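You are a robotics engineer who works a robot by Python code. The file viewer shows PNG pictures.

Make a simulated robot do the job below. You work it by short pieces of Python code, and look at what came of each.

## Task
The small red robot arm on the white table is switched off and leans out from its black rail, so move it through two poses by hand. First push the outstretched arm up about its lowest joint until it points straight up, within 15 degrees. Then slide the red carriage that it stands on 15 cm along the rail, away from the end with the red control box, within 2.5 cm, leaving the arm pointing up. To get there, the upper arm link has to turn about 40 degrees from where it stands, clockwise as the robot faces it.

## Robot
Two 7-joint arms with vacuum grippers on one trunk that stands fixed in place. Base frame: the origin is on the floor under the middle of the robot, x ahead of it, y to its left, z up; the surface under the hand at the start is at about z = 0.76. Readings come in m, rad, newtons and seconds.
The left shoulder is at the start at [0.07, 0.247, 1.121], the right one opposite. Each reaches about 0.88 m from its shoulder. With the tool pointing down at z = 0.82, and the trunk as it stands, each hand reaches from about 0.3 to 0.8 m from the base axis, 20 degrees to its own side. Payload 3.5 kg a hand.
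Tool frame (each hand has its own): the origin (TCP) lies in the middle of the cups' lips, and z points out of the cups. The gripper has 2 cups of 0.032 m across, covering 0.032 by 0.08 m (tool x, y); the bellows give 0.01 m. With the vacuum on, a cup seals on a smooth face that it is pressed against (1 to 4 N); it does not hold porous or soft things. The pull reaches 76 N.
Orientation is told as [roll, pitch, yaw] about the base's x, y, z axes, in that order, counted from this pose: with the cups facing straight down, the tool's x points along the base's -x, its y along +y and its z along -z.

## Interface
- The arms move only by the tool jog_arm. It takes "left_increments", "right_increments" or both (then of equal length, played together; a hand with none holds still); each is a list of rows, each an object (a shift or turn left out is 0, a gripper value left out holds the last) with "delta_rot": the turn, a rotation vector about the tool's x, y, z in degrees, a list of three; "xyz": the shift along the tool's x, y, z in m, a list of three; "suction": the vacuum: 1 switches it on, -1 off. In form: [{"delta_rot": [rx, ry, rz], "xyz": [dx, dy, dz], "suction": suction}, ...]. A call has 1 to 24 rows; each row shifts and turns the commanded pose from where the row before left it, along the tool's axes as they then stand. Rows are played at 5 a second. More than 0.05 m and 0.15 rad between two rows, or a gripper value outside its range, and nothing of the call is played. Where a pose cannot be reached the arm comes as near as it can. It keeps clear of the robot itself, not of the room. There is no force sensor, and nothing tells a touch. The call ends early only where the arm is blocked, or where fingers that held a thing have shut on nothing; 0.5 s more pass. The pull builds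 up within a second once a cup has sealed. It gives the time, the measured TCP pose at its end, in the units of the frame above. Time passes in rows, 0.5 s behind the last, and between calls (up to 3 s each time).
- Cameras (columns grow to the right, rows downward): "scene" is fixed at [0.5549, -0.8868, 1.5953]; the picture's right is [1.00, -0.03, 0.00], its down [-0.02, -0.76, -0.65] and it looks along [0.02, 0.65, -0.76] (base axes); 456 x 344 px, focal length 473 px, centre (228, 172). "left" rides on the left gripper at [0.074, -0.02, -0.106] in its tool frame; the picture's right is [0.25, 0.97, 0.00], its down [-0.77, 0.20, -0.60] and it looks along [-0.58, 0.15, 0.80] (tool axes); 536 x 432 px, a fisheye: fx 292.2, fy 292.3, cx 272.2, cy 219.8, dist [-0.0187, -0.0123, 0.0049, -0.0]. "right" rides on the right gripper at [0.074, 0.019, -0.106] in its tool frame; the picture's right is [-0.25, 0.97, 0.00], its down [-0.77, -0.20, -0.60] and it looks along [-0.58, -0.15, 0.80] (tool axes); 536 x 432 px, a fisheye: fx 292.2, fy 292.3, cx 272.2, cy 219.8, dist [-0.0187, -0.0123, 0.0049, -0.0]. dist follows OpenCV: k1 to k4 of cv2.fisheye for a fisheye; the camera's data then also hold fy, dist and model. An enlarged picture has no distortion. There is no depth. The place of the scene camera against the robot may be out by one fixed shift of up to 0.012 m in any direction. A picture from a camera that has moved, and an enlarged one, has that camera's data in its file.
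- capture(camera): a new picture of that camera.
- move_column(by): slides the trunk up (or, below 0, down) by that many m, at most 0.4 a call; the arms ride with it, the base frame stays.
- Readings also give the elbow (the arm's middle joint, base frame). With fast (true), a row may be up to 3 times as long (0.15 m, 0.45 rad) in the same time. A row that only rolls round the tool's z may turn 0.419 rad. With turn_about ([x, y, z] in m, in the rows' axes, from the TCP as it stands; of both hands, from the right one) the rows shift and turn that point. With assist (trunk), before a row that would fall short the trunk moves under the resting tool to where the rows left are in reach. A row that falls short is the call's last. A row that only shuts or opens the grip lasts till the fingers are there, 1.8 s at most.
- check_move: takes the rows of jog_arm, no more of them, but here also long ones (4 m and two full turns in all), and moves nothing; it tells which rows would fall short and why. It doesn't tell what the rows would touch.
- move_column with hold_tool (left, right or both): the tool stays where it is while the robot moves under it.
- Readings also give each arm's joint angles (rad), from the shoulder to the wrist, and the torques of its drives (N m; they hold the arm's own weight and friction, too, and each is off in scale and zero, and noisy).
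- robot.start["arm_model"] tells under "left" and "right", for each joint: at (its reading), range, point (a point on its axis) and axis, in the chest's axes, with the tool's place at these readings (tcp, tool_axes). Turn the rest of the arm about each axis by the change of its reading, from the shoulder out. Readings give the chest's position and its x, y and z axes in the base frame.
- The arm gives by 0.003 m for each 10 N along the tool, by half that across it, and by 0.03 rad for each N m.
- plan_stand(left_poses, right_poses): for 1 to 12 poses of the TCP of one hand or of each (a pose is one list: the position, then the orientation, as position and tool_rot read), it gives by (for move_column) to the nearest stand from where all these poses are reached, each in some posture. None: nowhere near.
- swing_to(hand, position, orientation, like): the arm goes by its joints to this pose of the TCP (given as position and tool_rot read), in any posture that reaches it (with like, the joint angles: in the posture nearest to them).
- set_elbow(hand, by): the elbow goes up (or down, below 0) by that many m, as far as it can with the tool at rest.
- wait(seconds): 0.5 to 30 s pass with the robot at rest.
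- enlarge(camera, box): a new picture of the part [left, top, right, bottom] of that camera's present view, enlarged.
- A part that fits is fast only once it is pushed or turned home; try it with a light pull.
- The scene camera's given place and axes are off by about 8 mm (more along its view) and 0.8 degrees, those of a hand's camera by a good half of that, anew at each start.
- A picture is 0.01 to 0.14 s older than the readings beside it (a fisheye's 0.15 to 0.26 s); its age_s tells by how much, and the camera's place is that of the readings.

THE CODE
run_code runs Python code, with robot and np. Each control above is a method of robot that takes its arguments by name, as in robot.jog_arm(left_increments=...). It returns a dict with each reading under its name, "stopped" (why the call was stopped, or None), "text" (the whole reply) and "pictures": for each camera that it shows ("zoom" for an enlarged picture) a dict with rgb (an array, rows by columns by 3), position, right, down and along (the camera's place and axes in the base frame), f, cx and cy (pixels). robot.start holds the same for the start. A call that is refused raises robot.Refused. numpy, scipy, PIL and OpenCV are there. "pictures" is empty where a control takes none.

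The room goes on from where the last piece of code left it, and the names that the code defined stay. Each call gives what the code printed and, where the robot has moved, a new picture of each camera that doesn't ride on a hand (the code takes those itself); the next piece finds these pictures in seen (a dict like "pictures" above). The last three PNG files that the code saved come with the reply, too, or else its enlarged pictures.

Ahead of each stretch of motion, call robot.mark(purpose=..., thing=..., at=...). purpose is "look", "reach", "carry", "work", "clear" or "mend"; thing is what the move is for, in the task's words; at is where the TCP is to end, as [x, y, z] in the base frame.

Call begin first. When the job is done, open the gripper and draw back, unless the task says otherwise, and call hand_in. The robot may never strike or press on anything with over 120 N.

Request:
begin()

```text
The code runs in /workdir/runs/start0.
t: 0.0
left_position: [0.3818, -0.0672, 1.184]
left_tool_rot: [0.001, -0.001, 0.0]
left_joint angles: [2.686, -0.08, 1.243, 1.569, 1.086, -1.11, 0.176]
left_joint torques: [10.1, 11.03, 4.5, -6.39, -0.01, -0.1, -0.02]
left_elbow: [0.2324, 0.1889, 1.4346]
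right_position: [0.4107, -0.5156, 1.1502]
right_tool_rot: [0.0, -0.001, -0.001]
right_joint angles: [2.681, -0.01, -1.098, 1.71, -0.901, -1.035, -0.223]
right_joint torques: [12.89, -6.44, -2.79, -6.53, 0.02, -0.05, 0.02]
right_elbow: [0.2415, -0.2723, 1.4345]
trunk travel left (down, up): [-0.616, 0.224]
chest position: [-0.0002, 0.001, 1.1193]
chest axes: [[1.0, 0.0, -0.0001], [0.0, 1.0, 0.0002], [0.0001, -0.0002, 1.0]]
at 0 s; pictures: scene
```

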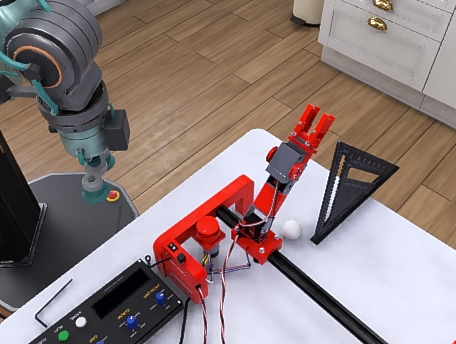

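```python
from PIL import Image
import json
print(robot.start.keys())
print(robot.start['arm_model'])
def save(p,name,s=1):
    im=Image.fromarray(p['rgb'])
    if s!=1: im=im.resize((im.width*s,im.height*s),Image.LANCZOS)
    im.save(name)
def info(p): return {k:v for k,v in p.items() if k!='rgb'}
P0={}
for c in ['scene','left','right']:
    r=robot.capture(camera=c)
    p=r['pictures'][c]; P0[c]=p
    print(c,info(p)); save(p,c+'0.png',2)
```

```text
dict_keys(['stopped', 'text', 't', 'left_position', 'left_tool_rot', 'left_joint angles', 'left_joint torques', 'left_elbow', 'right_position', 'right_tool_rot', 'right_joint angles', 'right_joint torques', 'right_elbow', 'trunk travel left (down, up)', 'chest position', 'chest axes', 'pictures', 'arm_model'])
{'left': {'at': [2.68693, -0.07941, 1.24355, 1.56957, 1.08577, -1.10968, 0.17645], 'range': [[-1.15192, 2.96706], [-0.40143, 2.56563], [-2.56563, 2.56563], [0.03491, 2.51327], [-1.46608, 1.46608], [-2.00713, 2.00713], [-3.00197, 3.00197]], 'point': [[0.0699, 0.1744, 0.0001], [0.0699, 0.2469, 0.0], [0.1168, 0.2384, 0.096], [0.2342, 0.1893, 0.3135], [0.3134, -0.0549, 0.2882], [0.3819, -0.0671, 0.2537], [0.382, -0.0671, 0.1987]], 'axis': [[0.0, -1.0, 0.0002], [-0.8984, 0.0001, 0.4391], [-0.4377, 0.0792, -0.8956], [0.862, 0.3204, -0.3929], [0.4374, -0.0781, 0.8959], [-0.1752, -0.9845, -0.0003], [-0.0008, -0.0002, 1.0]], 'slides': [False, False, False, False, False, False, False], 'tcp': [0.3821, -0.0671, 0.0637], 'tool_axes': [[-1.0, -0.0004, -0.0008], [-0.0004, 1.0, 0.0002], [0.0008, 0.0002, -1.0]]}, 'right': {'at': [2.681, -0.00995, -1.09694, 1.70955, -0.90042, -1.03568, -0.22393], 'range': [[-1.15192, 2.96706], [-0.40143, 2.56563], [-2.56563, 2.56563], [0.03491, 2.51327], [-1.46608, 1.46608], [-2.00713, 2.00713], [-3.00197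, 3.00197]], 'point': [[0.0699, -0.174, 0.0001], [0.0699, -0.2465, 0.0001], [0.1175, -0.2454, 0.0961], [0.2414, -0.2706, 0.3141], [0.3458, -0.5001, 0.2597], [0.411, -0.5149, 0.2201], [0.411, -0.5149, 0.1651]], 'axis': [[0.0, -1.0, 0.0002], [0.8958, -0.0001, -0.4444], [0.4444, 0.0101, 0.8958], [0.7951, 0.4562, -0.3996], [-0.4972, 0.113, -0.8602], [-0.2219, -0.9751, 0.0001], [0.0001, -0.0002, -1.0]], 'slides': [False, False, False, False, False, False, False], 'tcp': [0.411, -0.515, 0.0301], 'tool_axes': [[-1.0, 0.0, -0.0001], [0.0, 1.0, -0.0002], [0.0001, -0.0002, -1.0]]}}
scene {'position': array([ 0.5549, -0.8868,  1.5953]), 'right': array([ 0.9995, -0.0307,  0.    ]), 'down': array([-0.0232, -0.7571, -0.6529]), 'along': array([ 0.02  ,  0.6526, -0.7575]), 'f': 472.6, 'cx': 228.0, 'cy': 172.0, 'age_s': 0.025}
left {'position': array([ 0.3076, -0.0855,  1.2896]), 'right': array([-2.533e-01,  9.674e-01,  6.000e-04]), 'down': array([0.7704, 0.2013, 0.6049]), 'along': array([ 0.5851,  0.1536, -0.7962]), 'f': 292.2, 'cx': 272.2, 'cy': 219.8, 'fy': 292.3, 'dist': array([-0.0187, -0.0123,  0.0049, -0.    ]), 'model': 'fisheye', 'age_s': 0.233}
right {'position': array([ 0.3369, -0.4966,  1.256 ]), 'right': array([0.2525, 0.9676, 0.001 ]), 'down': array([ 0.7706, -0.2017,  0.6046]), 'along': array([ 0.5852, -0.1519, -0.7965]), 'f': 292.2, 'cx': 272.2, 'cy': 219.8, 'fy': 292.3, 'dist': array([-0.0187, -0.0123,  0.0049, -0.    ]), 'model': 'fisheye', 'age_s': 0.249}
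at 0 s; pictures: scene0.png, left0.png, right0.png
```

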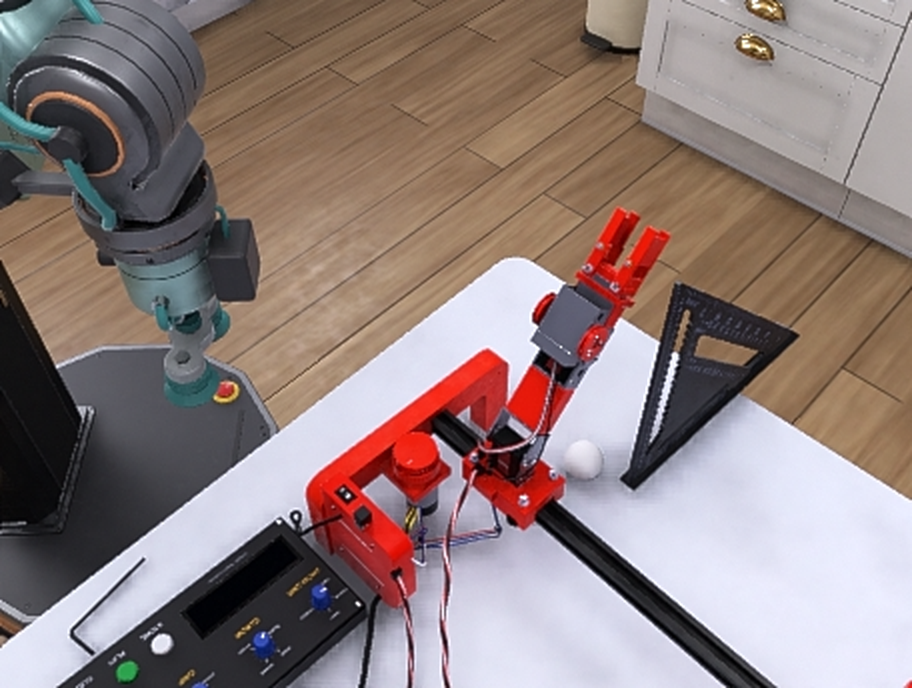

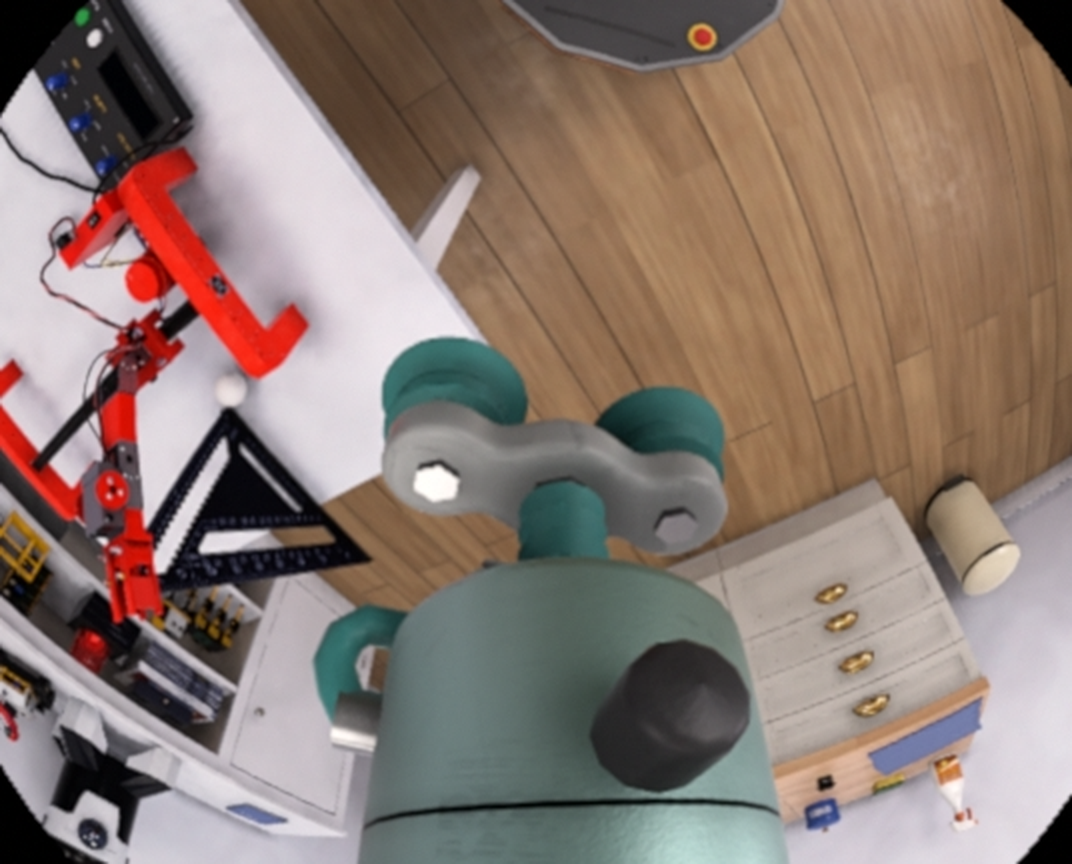

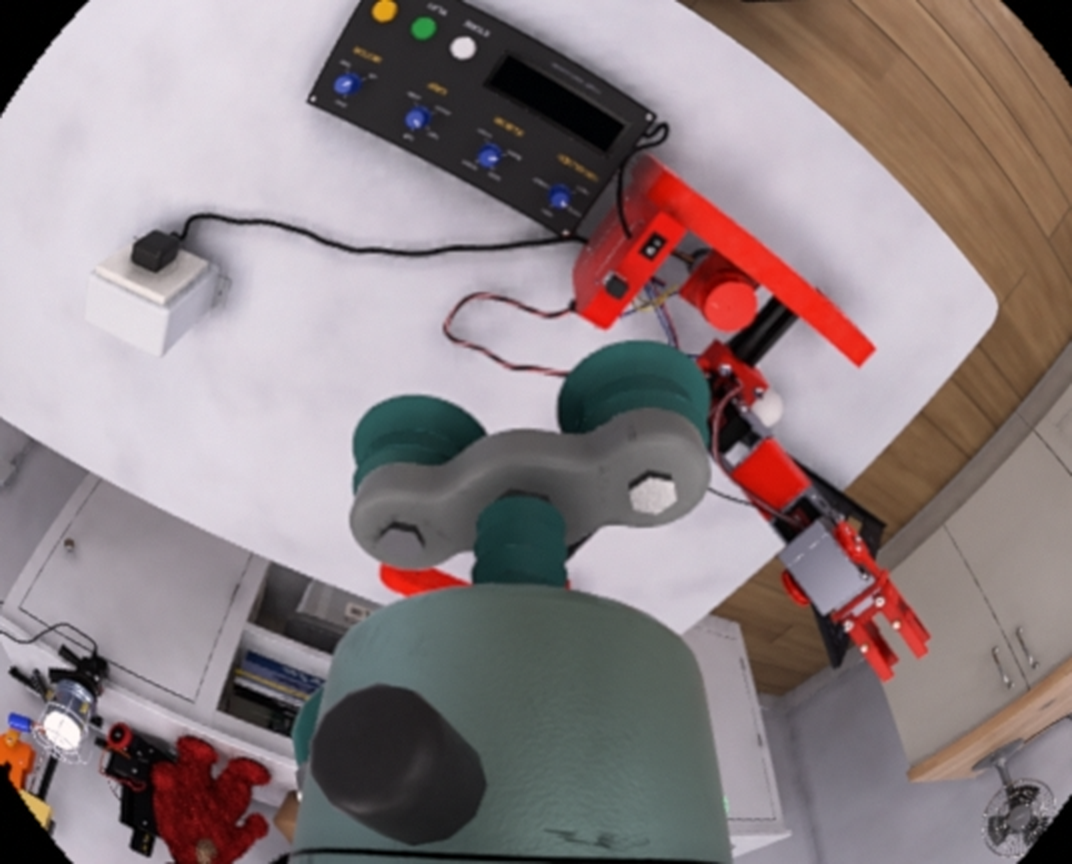

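```python
Z={}
def zoom(c,box,name):
    r=robot.enlarge(camera=c,box=box)
    p=r['pictures']['zoom']; Z[name]=p
    print(name,p['rgb'].shape,info(p)); save(p,name+'.png')
    return p
zoom('scene',[200,90,360,280],'s1')
zoom('left',[0,130,130,330],'l1')
zoom('right',[320,140,490,350],'r1')
```

```text
s1 (344, 456, 3) {'position': array([ 0.5549, -0.8868,  1.5953]), 'right': array([ 0.9995, -0.0307,  0.    ]), 'down': array([-0.0232, -0.7571, -0.6529]), 'along': array([ 0.02  ,  0.6526, -0.7575]), 'f': 855.6, 'cx': 133.9, 'cy': 148.5, 'age_s': 0.025}
l1 (536, 536, 3) {'position': array([ 0.3076, -0.0855,  1.2896]), 'right': array([-2.533e-01,  9.674e-01,  6.000e-04]), 'down': array([0.7704, 0.2013, 0.6049]), 'along': array([ 0.5851,  0.1536, -0.7962]), 'f': 475.9, 'cx': 765.1, 'cy': 235.9, 'age_s': 0.233}
r1 (536, 536, 3) {'position': array([ 0.3369, -0.4966,  1.256 ]), 'right': array([0.2525, 0.9676, 0.001 ]), 'down': array([ 0.7706, -0.2017,  0.6046]), 'along': array([ 0.5852, -0.1519, -0.7965]), 'f': 543.2, 'cx': -62.5, 'cy': 194.8, 'age_s': 0.249}
at 0 s; pictures: s1.png, l1.png, r1.png
```

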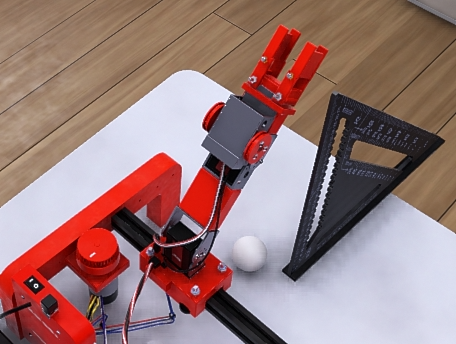

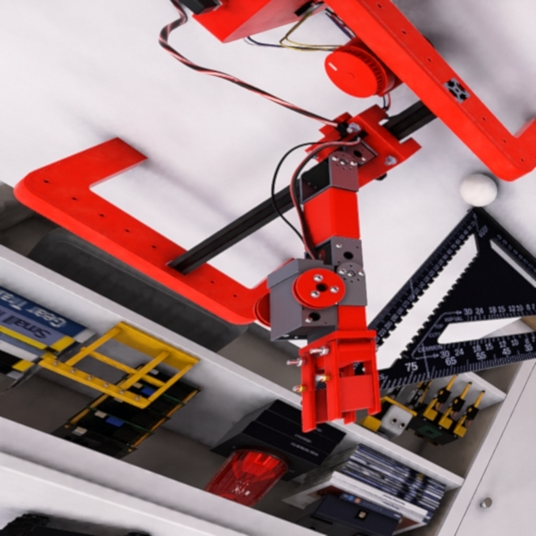

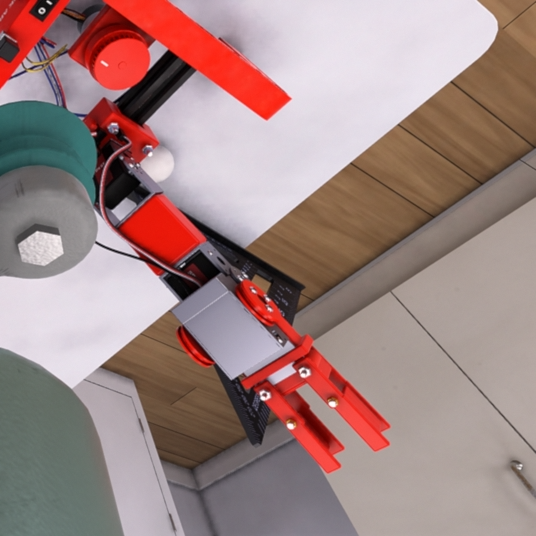

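```python
def zoom(c,box,name,s=2):
    r=robot.enlarge(camera=c,box=box)
    p=r['pictures']['zoom']; Z[name]=p
    print(name,p['rgb'].shape,p['f'],p['cx'],p['cy']); save(p,name+'.png',s)
    return p
zoom('scene',[215,185,315,275],'s2')
zoom('scene',[250,95,350,195],'s3')
zoom('scene',[130,160,270,320],'s4')
```

```text
s2 (344, 456, 3) 1806.3 86.6 -49.7
s3 (344, 456, 3) 1625.6 -19.7 264.9
s4 (344, 456, 3) 1016.0 288.2 25.8
at 0 s; pictures: s2.png, s3.png, s4.png
```

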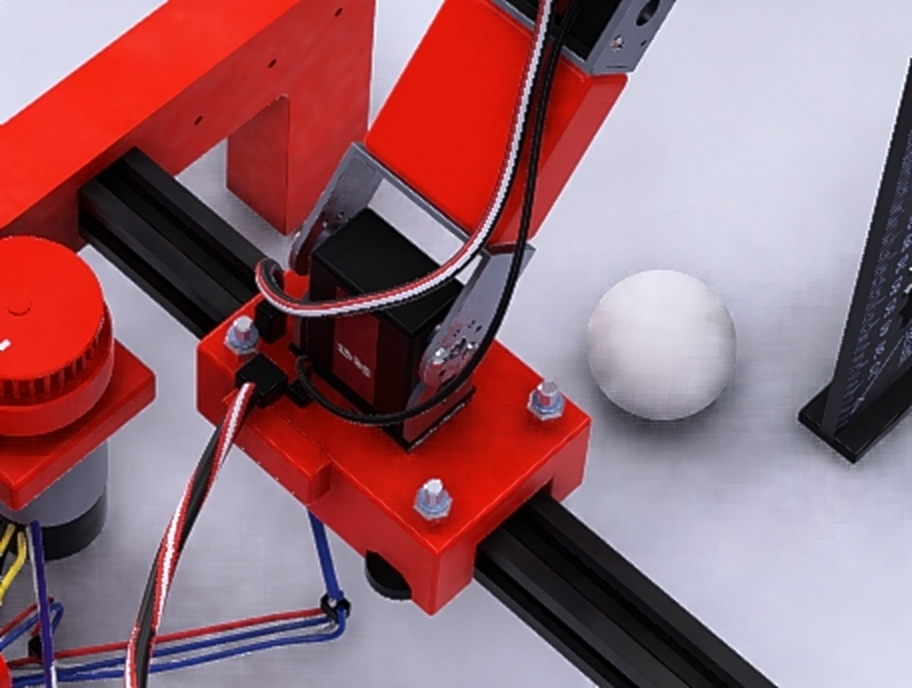

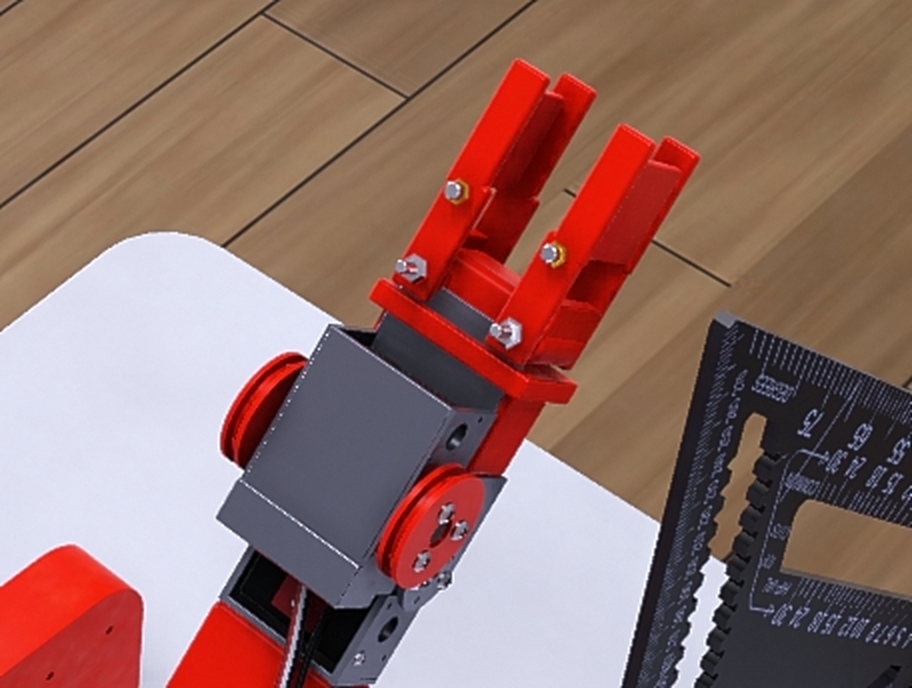

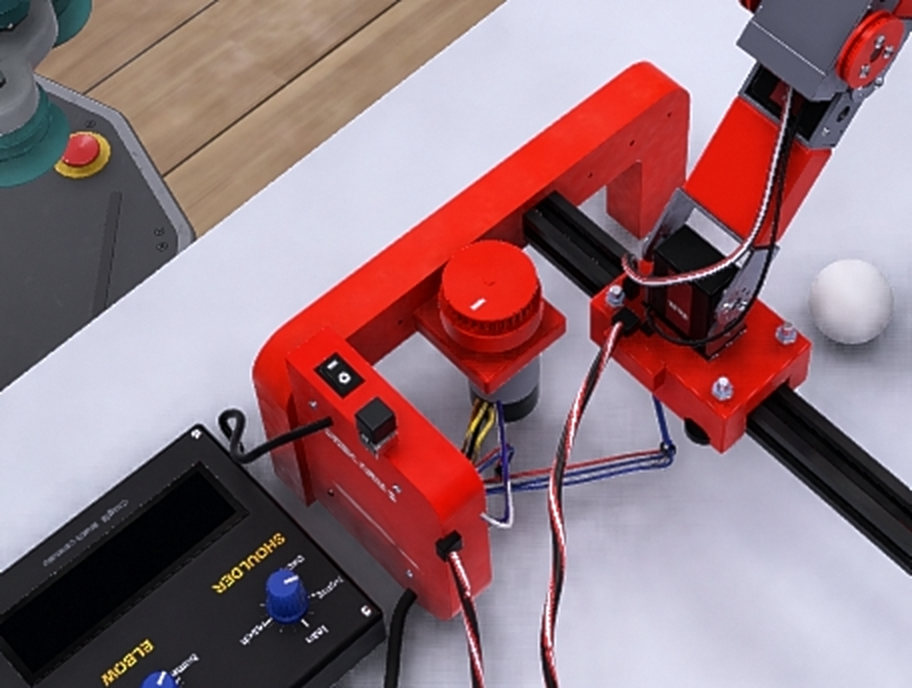

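```python
zoom('left',[30,145,110,225],'l2')
zoom('left',[15,215,115,315],'l3')
zoom('right',[335,160,425,270],'r2')
```

```text
l2 (536, 536, 3) 988.9 1154.5 434.3
l3 (536, 536, 3) 722.0 970.1 96.7
r2 (536, 536, 3) 1263.1 -243.5 291.9
at 0 s; pictures: l2.png, l3.png, r2.png
```

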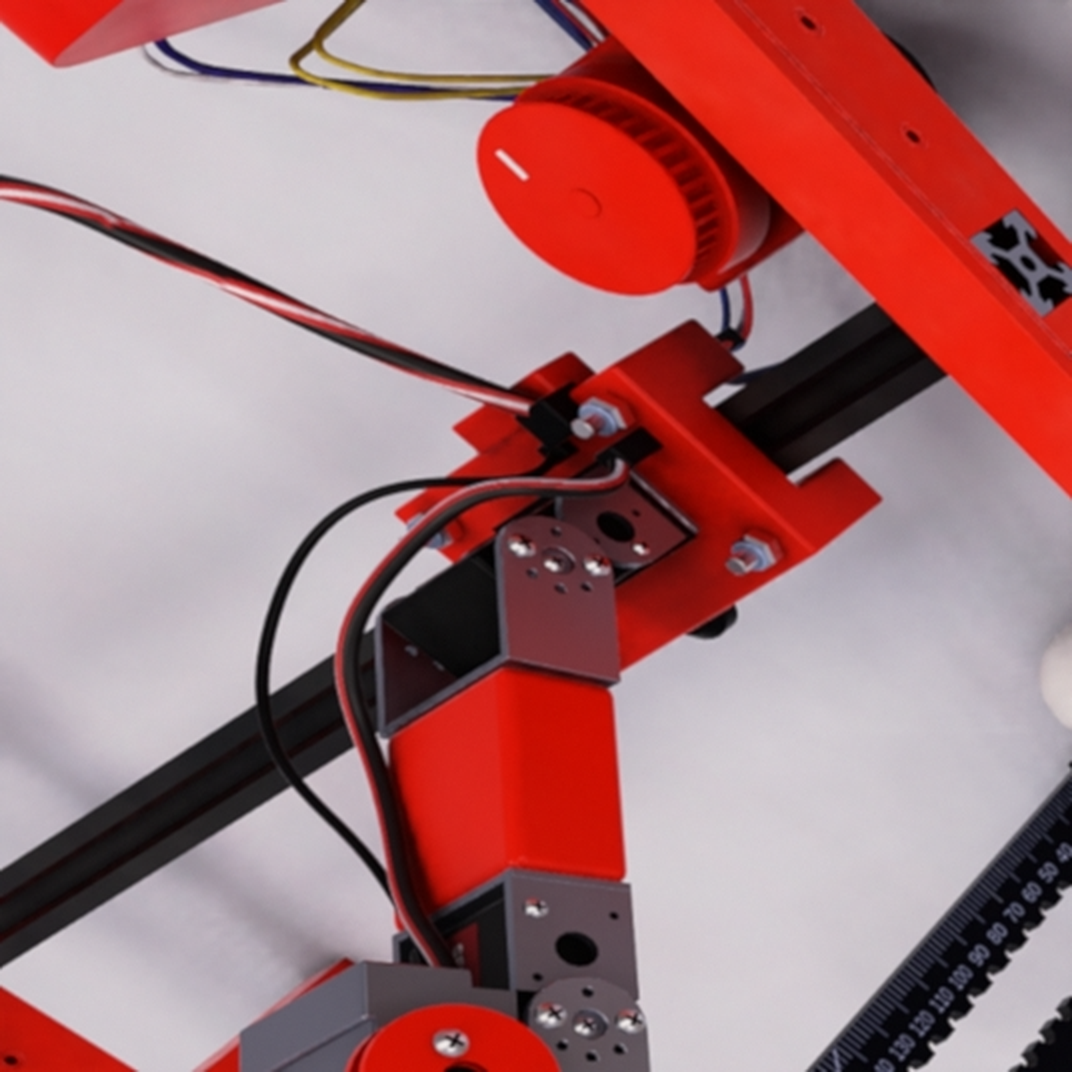

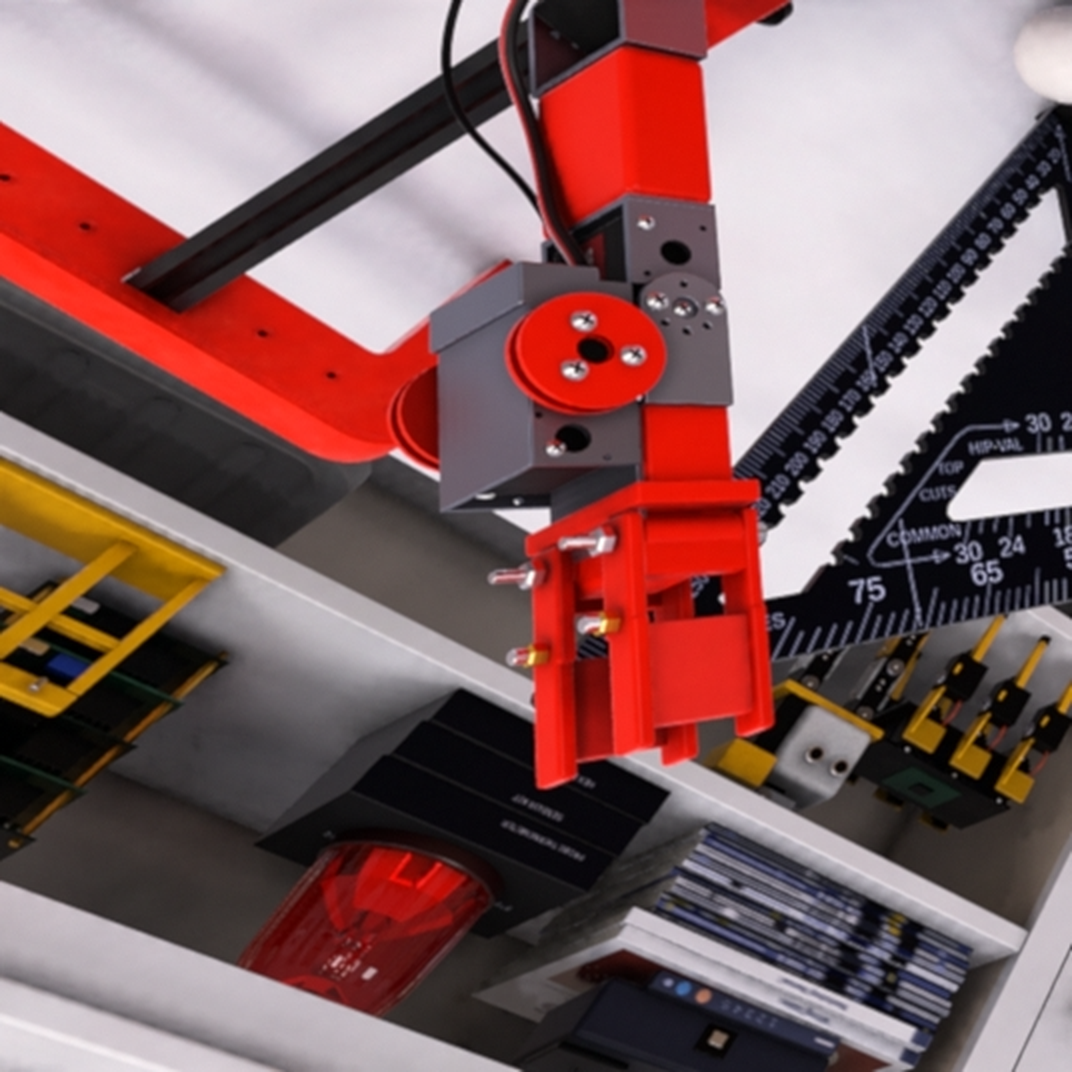

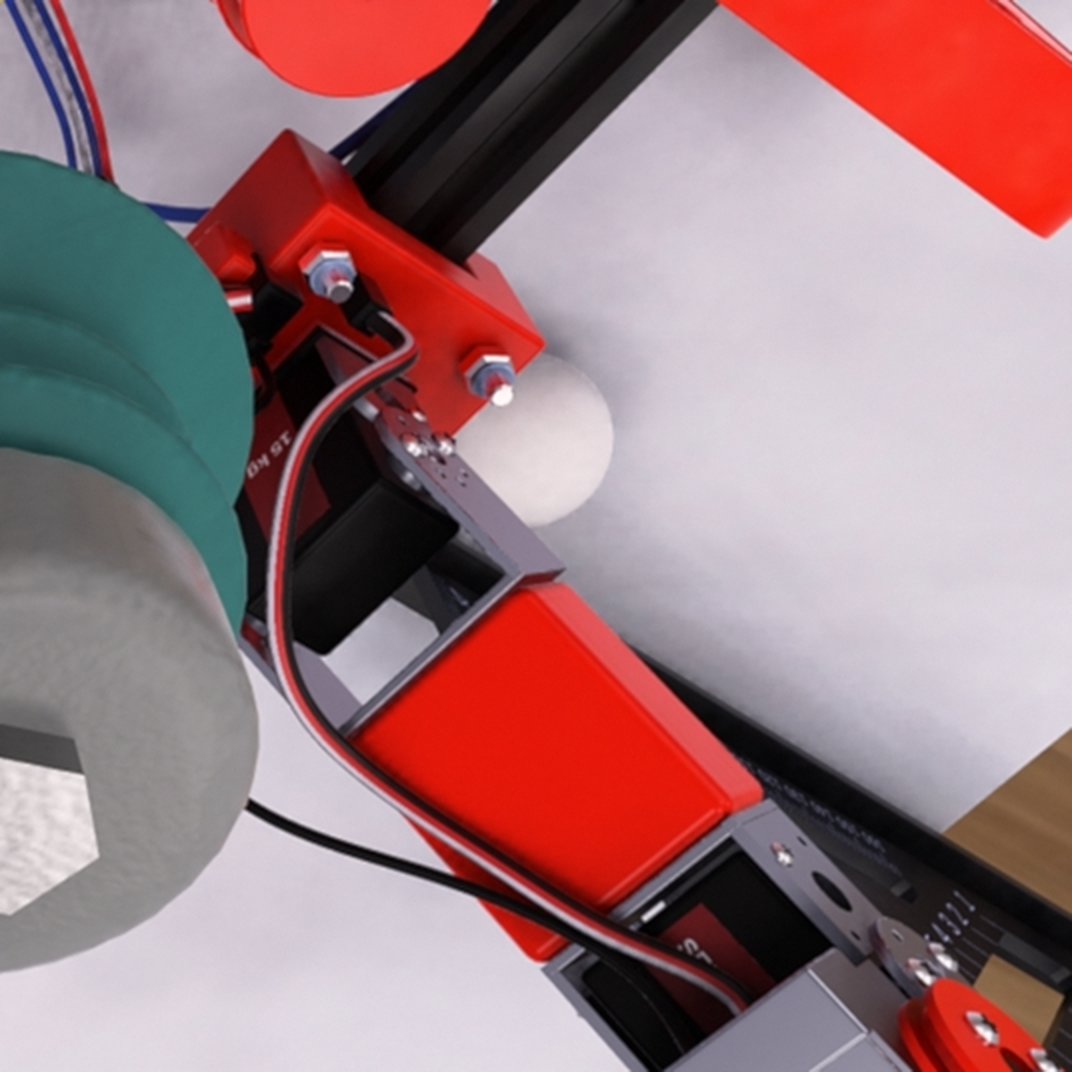

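```python
zoom('right',[380,245,480,345],'r3')
zoom('scene',[300,130,420,260],'s5')
zoom('left',[60,170,200,310],'l4')
def ray(n,u,v,s=2):
    p=Z[n]; u=(u+0.5)/s-0.5; v=(v+0.5)/s-0.5
    d=p['along']+p['right']*(u-p['cx'])/p['f']+p['down']*(v-p['cy'])/p['f']
    return np.array(p['position']),d/np.linalg.norm(d)
def tri(*obs):
    A=np.zeros((3,3));b=np.zeros(3);rs=[ray(*o) for o in obs]
    for o,d in rs:
        M=np.eye(3)-np.outer(d,d);A+=M;b+=M@o
    x=np.linalg.solve(A,b)
    return x,[round(1000*np.linalg.norm(np.cross(x-o,d)),1) for o,d in rs]
np.set_printoptions(precision=4,suppress=True)
pts={'boltA':[('s2',241,322),('l2',583,428),('r2',340,292)],
'boltB':[('l2',737,565),('r2',502,395)],
'cornB':[('l2',812,555),('r2',543,345)],
'cornA':[('s2',198,345),('l2',617,365),('r2',328,203)],
'goldN':[('s3',452,191),('l3',582,625),('r1',332,404,1)],
'goldF':[('s3',549,254),('l3',512,658),('r1',290,425,1)],
'silvN':[('s3',401,267),('l3',563,543),('r1',302,374,1)],
'silvF':[('s3',495,329),('l3',492,577),('r1',263,398,1)],
'sh':[('l2',556,563),('r2',428,447)],
'el':[('l2',587,1025),('r2',925,965)],
'screw':[('l2',536,908),('r2',783,853)],
'ball':[('s2',661,344),('l1',478,189,1),('r2',525,438)]}
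for k,o in pts.items(): print(k,*tri(*o))
```

```text
r3 (536, 536, 3) 928.9 -361.5 -44.5
s5 (344, 456, 3) 1250.5 -121.3 111.1
l4 (536, 536, 3) 768.1 730.1 195.4
boltA [ 0.586  -0.41    0.8828] [np.float64(4.3), np.float64(2.5), np.float64(5.5)]
boltB [ 0.6198 -0.3872  0.8748] [np.float64(0.6), np.float64(0.6)]
cornB [ 0.6194 -0.3765  0.8642] [np.float64(0.1), np.float64(0.1)]
cornA [ 0.5757 -0.4082  0.8707] [np.float64(4.4), np.float64(2.5), np.float64(5.6)]
goldN [ 0.6873 -0.3372  1.07  ] [np.float64(3.1), np.float64(2.4), np.float64(3.5)]
goldF [ 0.7068 -0.3586  1.0698] [np.float64(3.1), np.float64(2.3), np.float64(3.5)]
silvN [ 0.6755 -0.3479  1.0555] [np.float64(3.5), np.float64(2.2), np.float64(3.8)]
silvF [ 0.6946 -0.3694  1.0563] [np.float64(3.4), np.float64(2.7), np.float64(3.9)]
sh [ 0.6092 -0.4068  0.9005] [np.float64(0.1), np.float64(0.1)]
el [ 0.66   -0.3591  0.9853] [np.float64(0.3), np.float64(0.3)]
screw [ 0.6454 -0.3748  0.9705] [np.float64(0.9), np.float64(0.9)]
ball [ 0.701  -0.3526  0.784 ] [np.float64(3.4), np.float64(2.1), np.float64(3.5)]
at 0 s; pictures: r3.png, s5.png, l4.png
```

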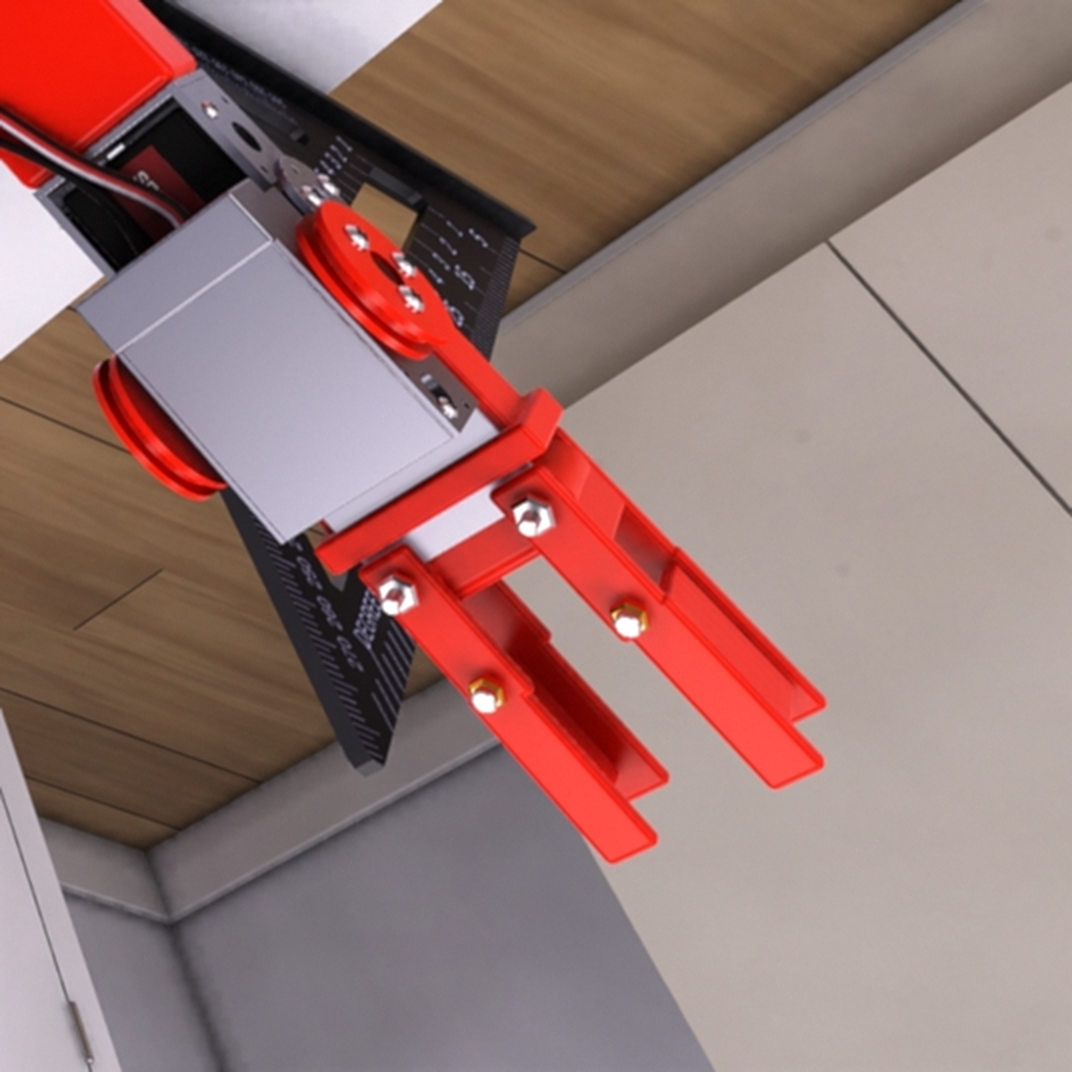

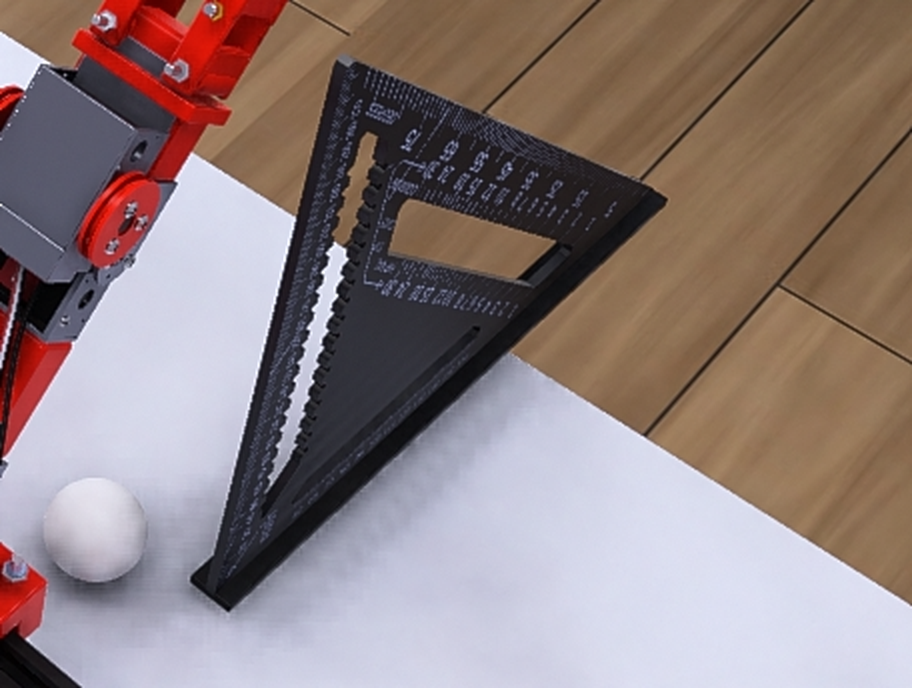

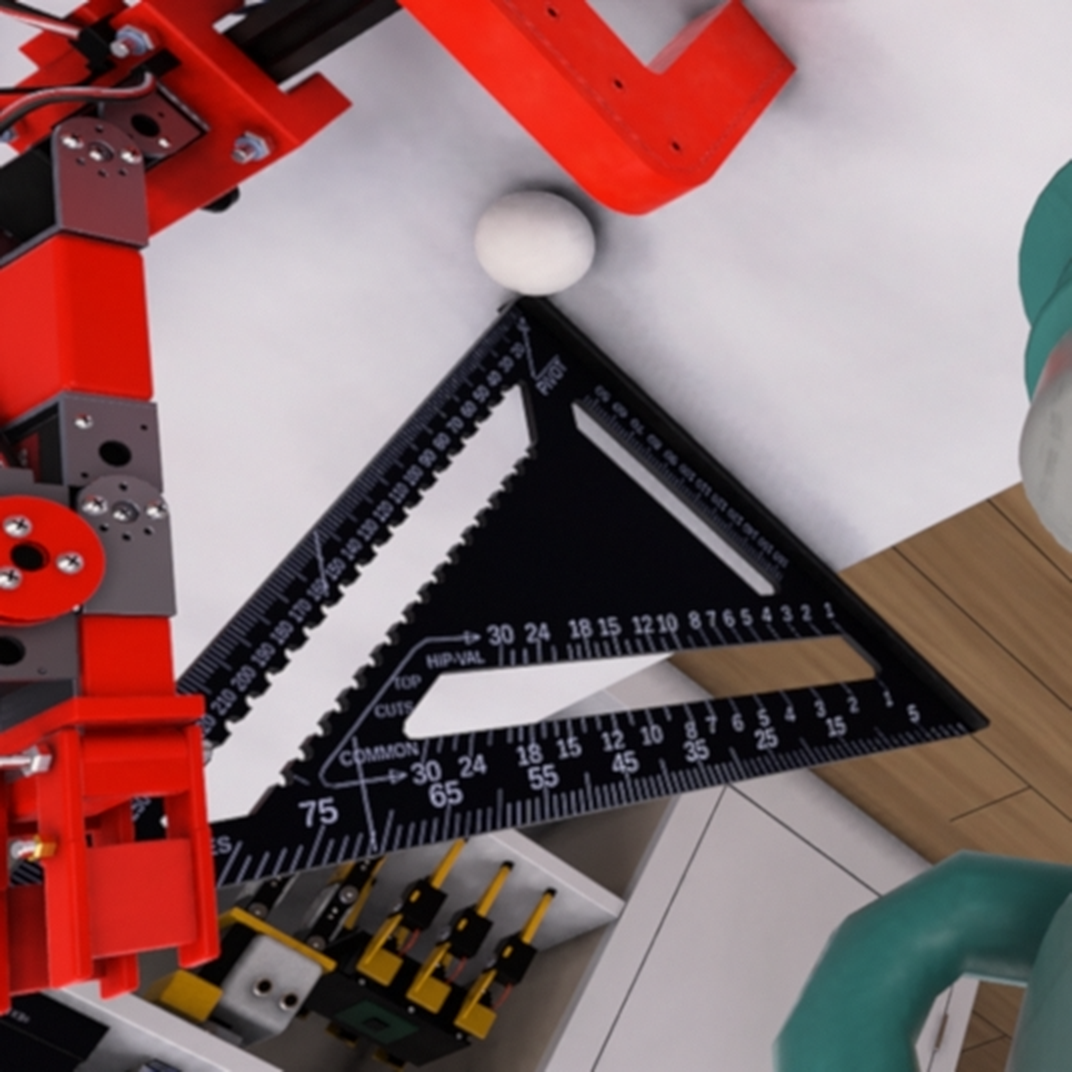

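```python
zoom('scene',[0,0,200,220],'s6')
zoom('scene',[50,120,150,215],'s7')
zoom('right',[270,60,460,220],'r4')
```

```text
s6 (344, 456, 3) 738.9 356.5 268.9
s7 (344, 456, 3) 1711.2 691.5 188.3
r4 (536, 536, 3) 600.4 5.0 493.4
at 0 s; pictures: s6.png, s7.png, r4.png
```

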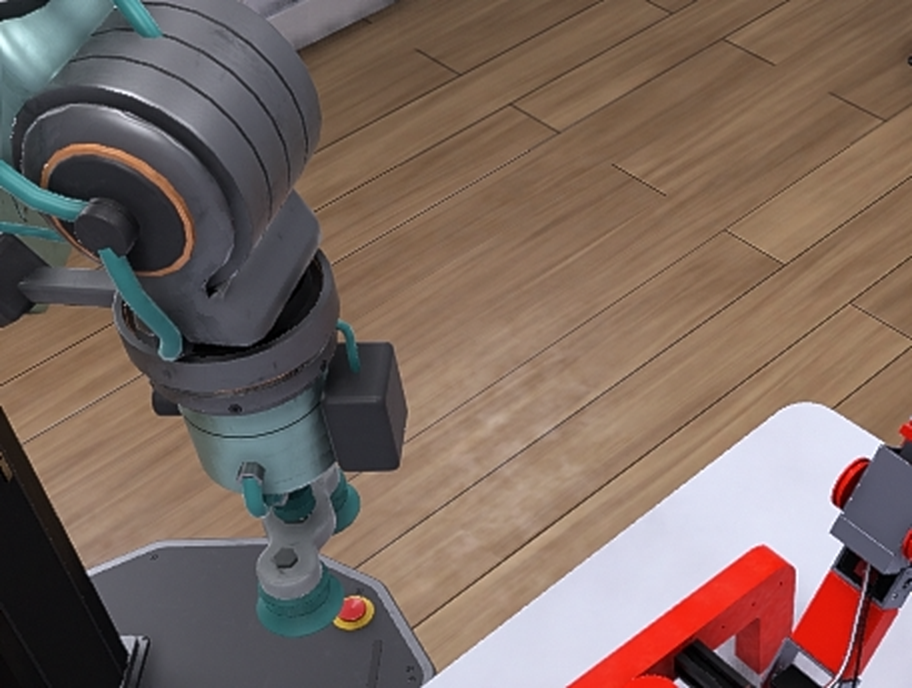

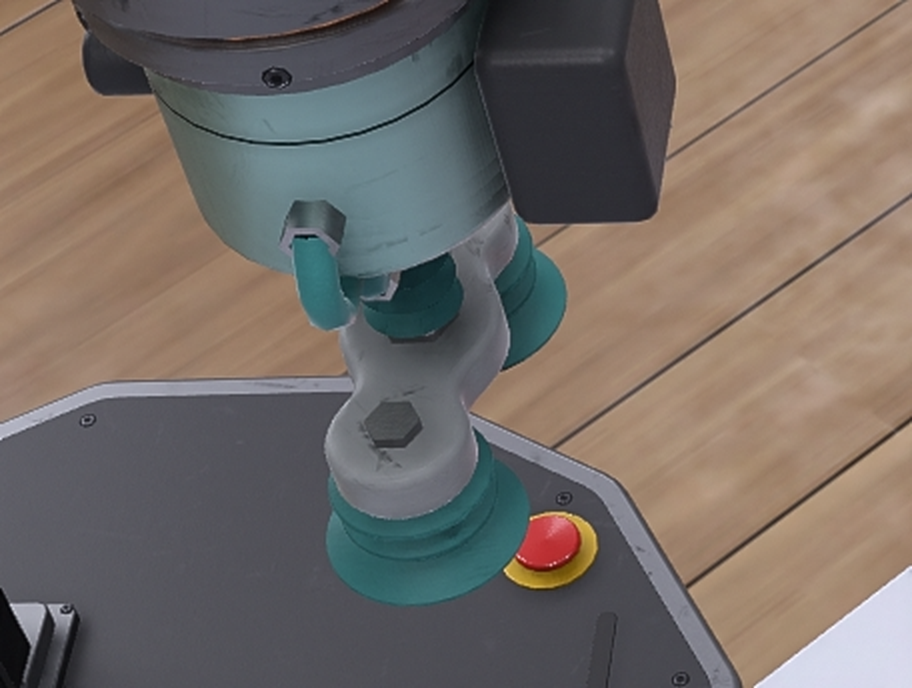

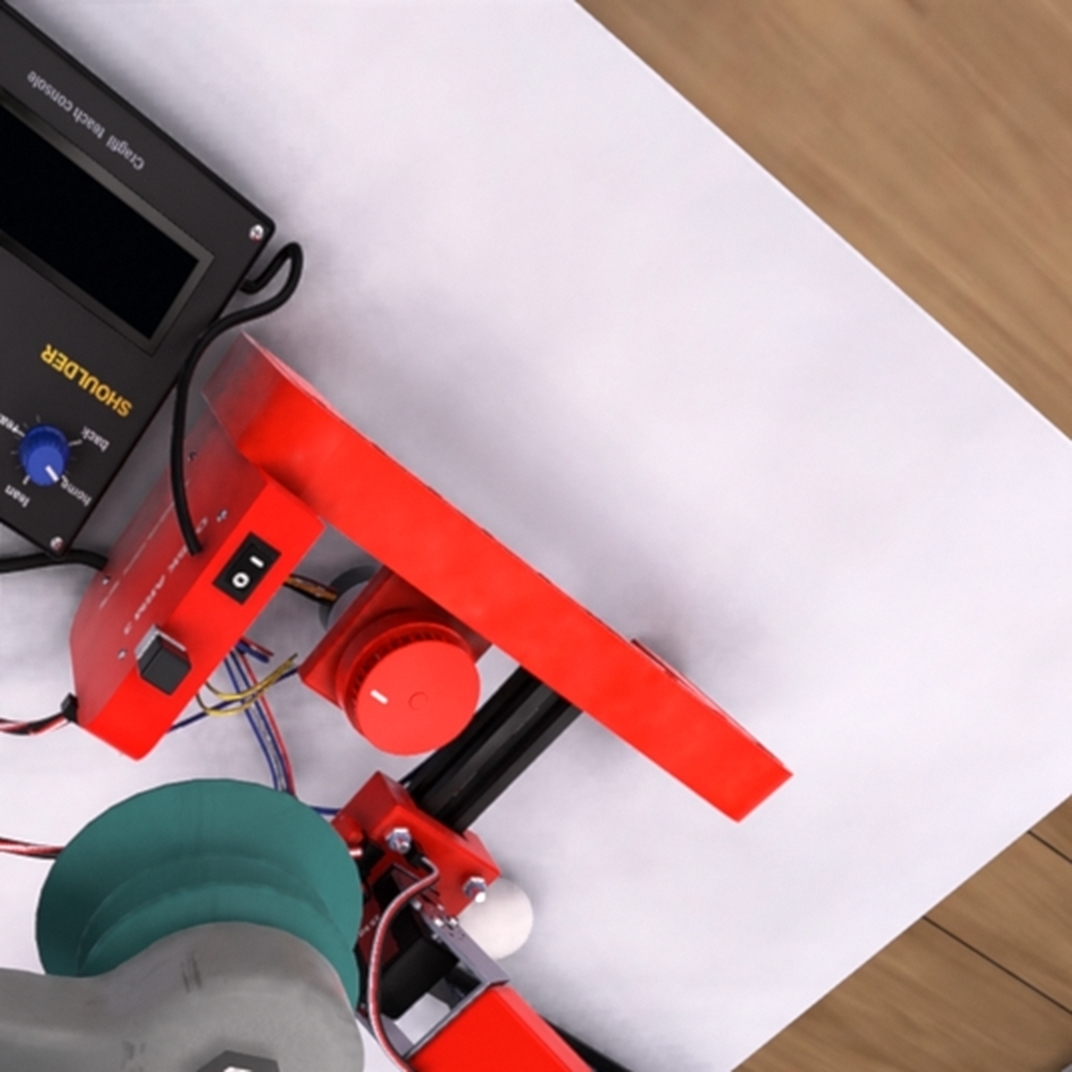

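```python
zoom('left',[20,60,170,200],'l5')
zoom('scene',[250,220,456,344],'s8')
zoom('right',[150,150,390,350],'r5')
```

```text
l5 (536, 536, 3) 480.9 711.9 510.3
s8 (344, 456, 3) 1046.1 -48.7 -36.7
r5 (536, 536, 3) 564.4 273.4 195.6
at 0 s; pictures: l5.png, s8.png, r5.png
```

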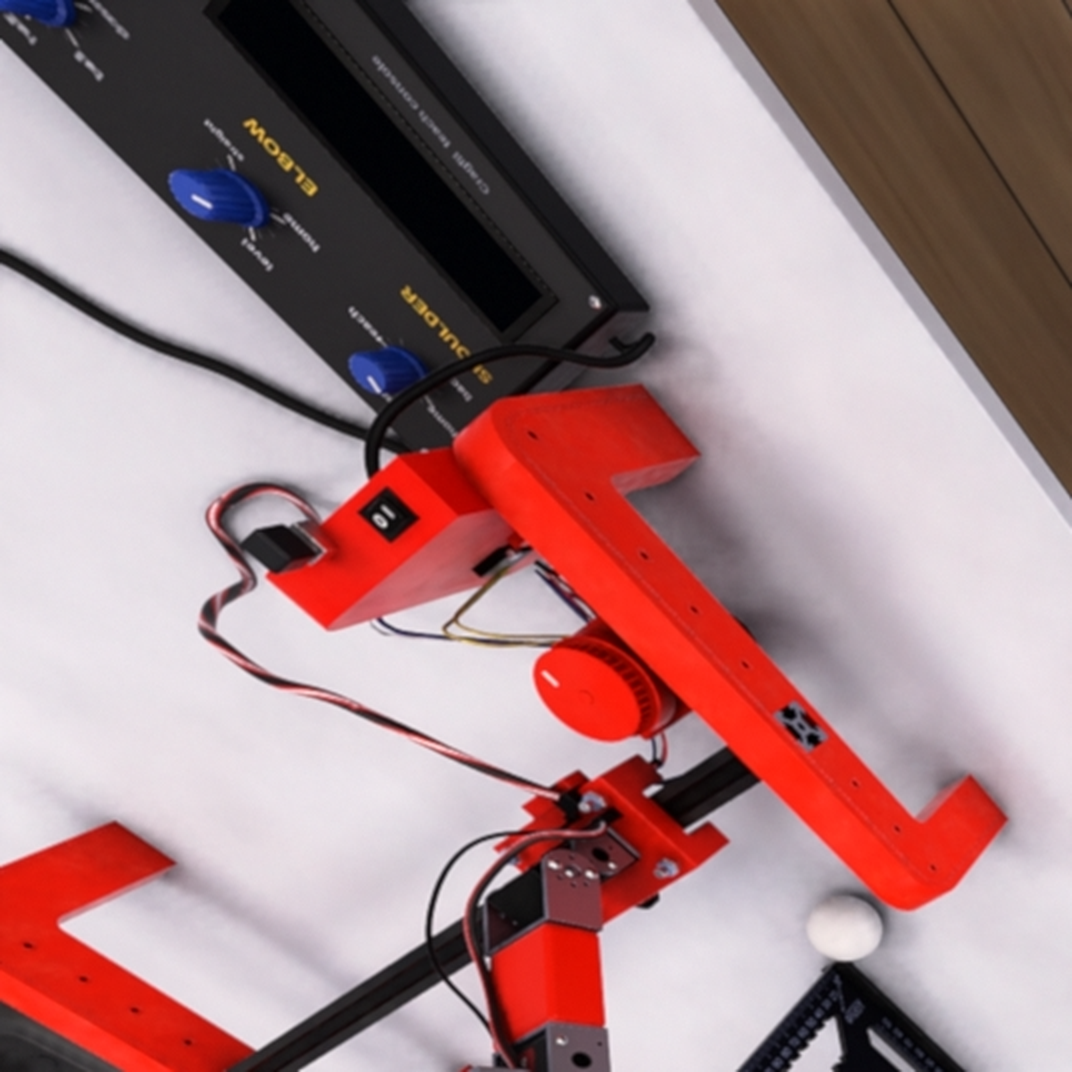

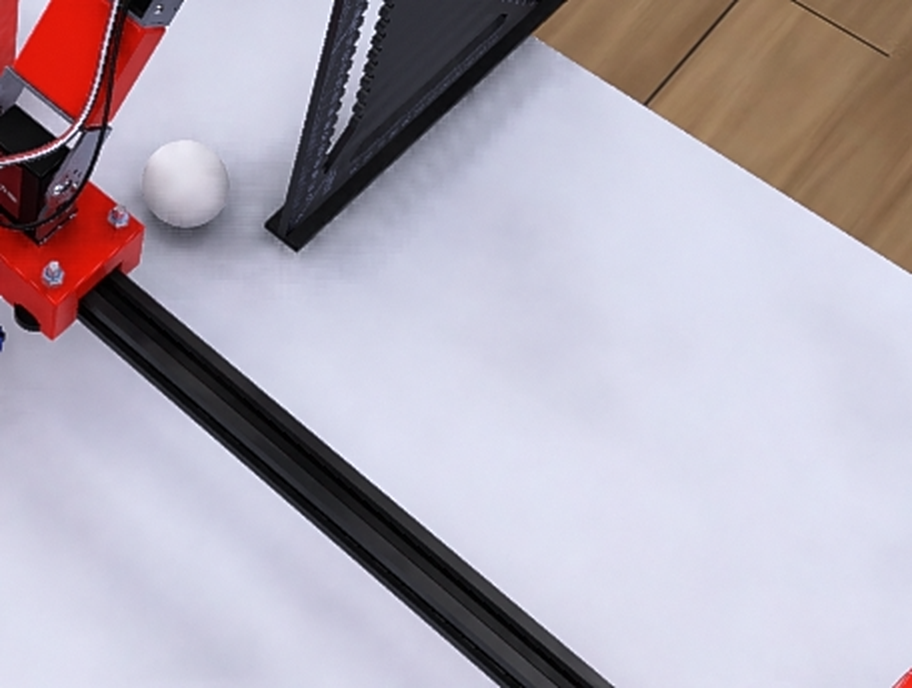

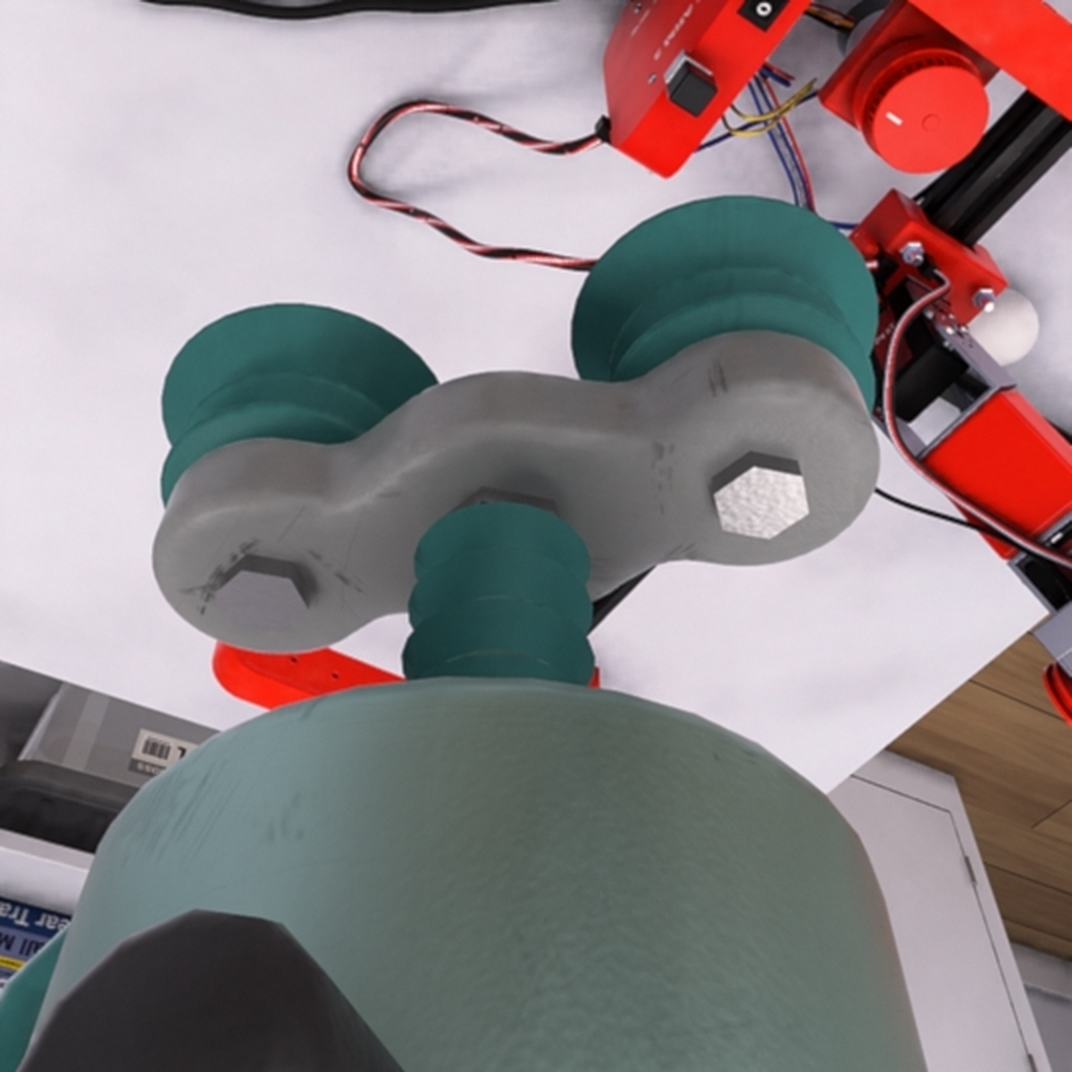

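```python
import cv2
from scipy.optimize import least_squares
from scipy.spatial.transform import Rotation as Rot
zoom('left',[170,150,390,330],'l6')
R0=np.diag([-1.,1,-1])
def Rtool(rpy): return Rot.from_euler('xyz',rpy).as_matrix()@R0
def rpy_of(R): return Rot.from_matrix(R@R0.T).as_euler('xyz')
def teal(n):
    a=Z[n]['rgb'].astype(float)
    return (a[...,1]-a[...,0]>18)&(a[...,2]-a[...,0]>10)&(a[...,0]<110)
for n,cols in [('r5',list(range(86,218,8))+list(range(290,436,8))),('l6',range(40,480,10))]:
    m=teal(n)
    print(n,[(c,int(np.argmax(m[:,c]))) for c in cols])
```

```text
l6 (536, 536, 3) 637.7 246.7 215.2
r5 [(86, 182), (94, 170), (102, 164), (110, 159), (118, 156), (126, 154), (134, 153), (142, 152), (150, 152), (158, 153), (166, 155), (174, 157), (182, 160), (190, 164), (198, 170), (206, 177), (214, 186), (290, 148), (298, 132), (306, 123), (314, 116), (322, 111), (330, 107), (338, 104), (346, 101), (354, 100), (362, 98), (370, 98), (378, 98), (386, 100), (394, 102), (402, 104), (410, 109), (418, 113), (426, 124), (434, 136)]
l6 [(40, 408), (50, 409), (60, 411), (70, 138), (80, 124), (90, 115), (100, 110), (110, 106), (120, 103), (130, 102), (140, 102), (150, 102), (160, 104), (170, 106), (180, 110), (190, 116), (200, 123), (210, 132), (220, 146), (230, 275), (240, 268), (250, 265), (260, 263), (270, 263), (280, 264), (290, 266), (300, 272), (310, 189), (320, 179), (330, 172), (340, 167), (350, 163), (360, 160), (370, 158), (380, 158), (390, 158), (400, 159), (410, 162), (420, 166), (430, 173), (440, 183), (450, 0), (460, 0), (470, 0)]
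at 0 s; pictures: l6.png
```

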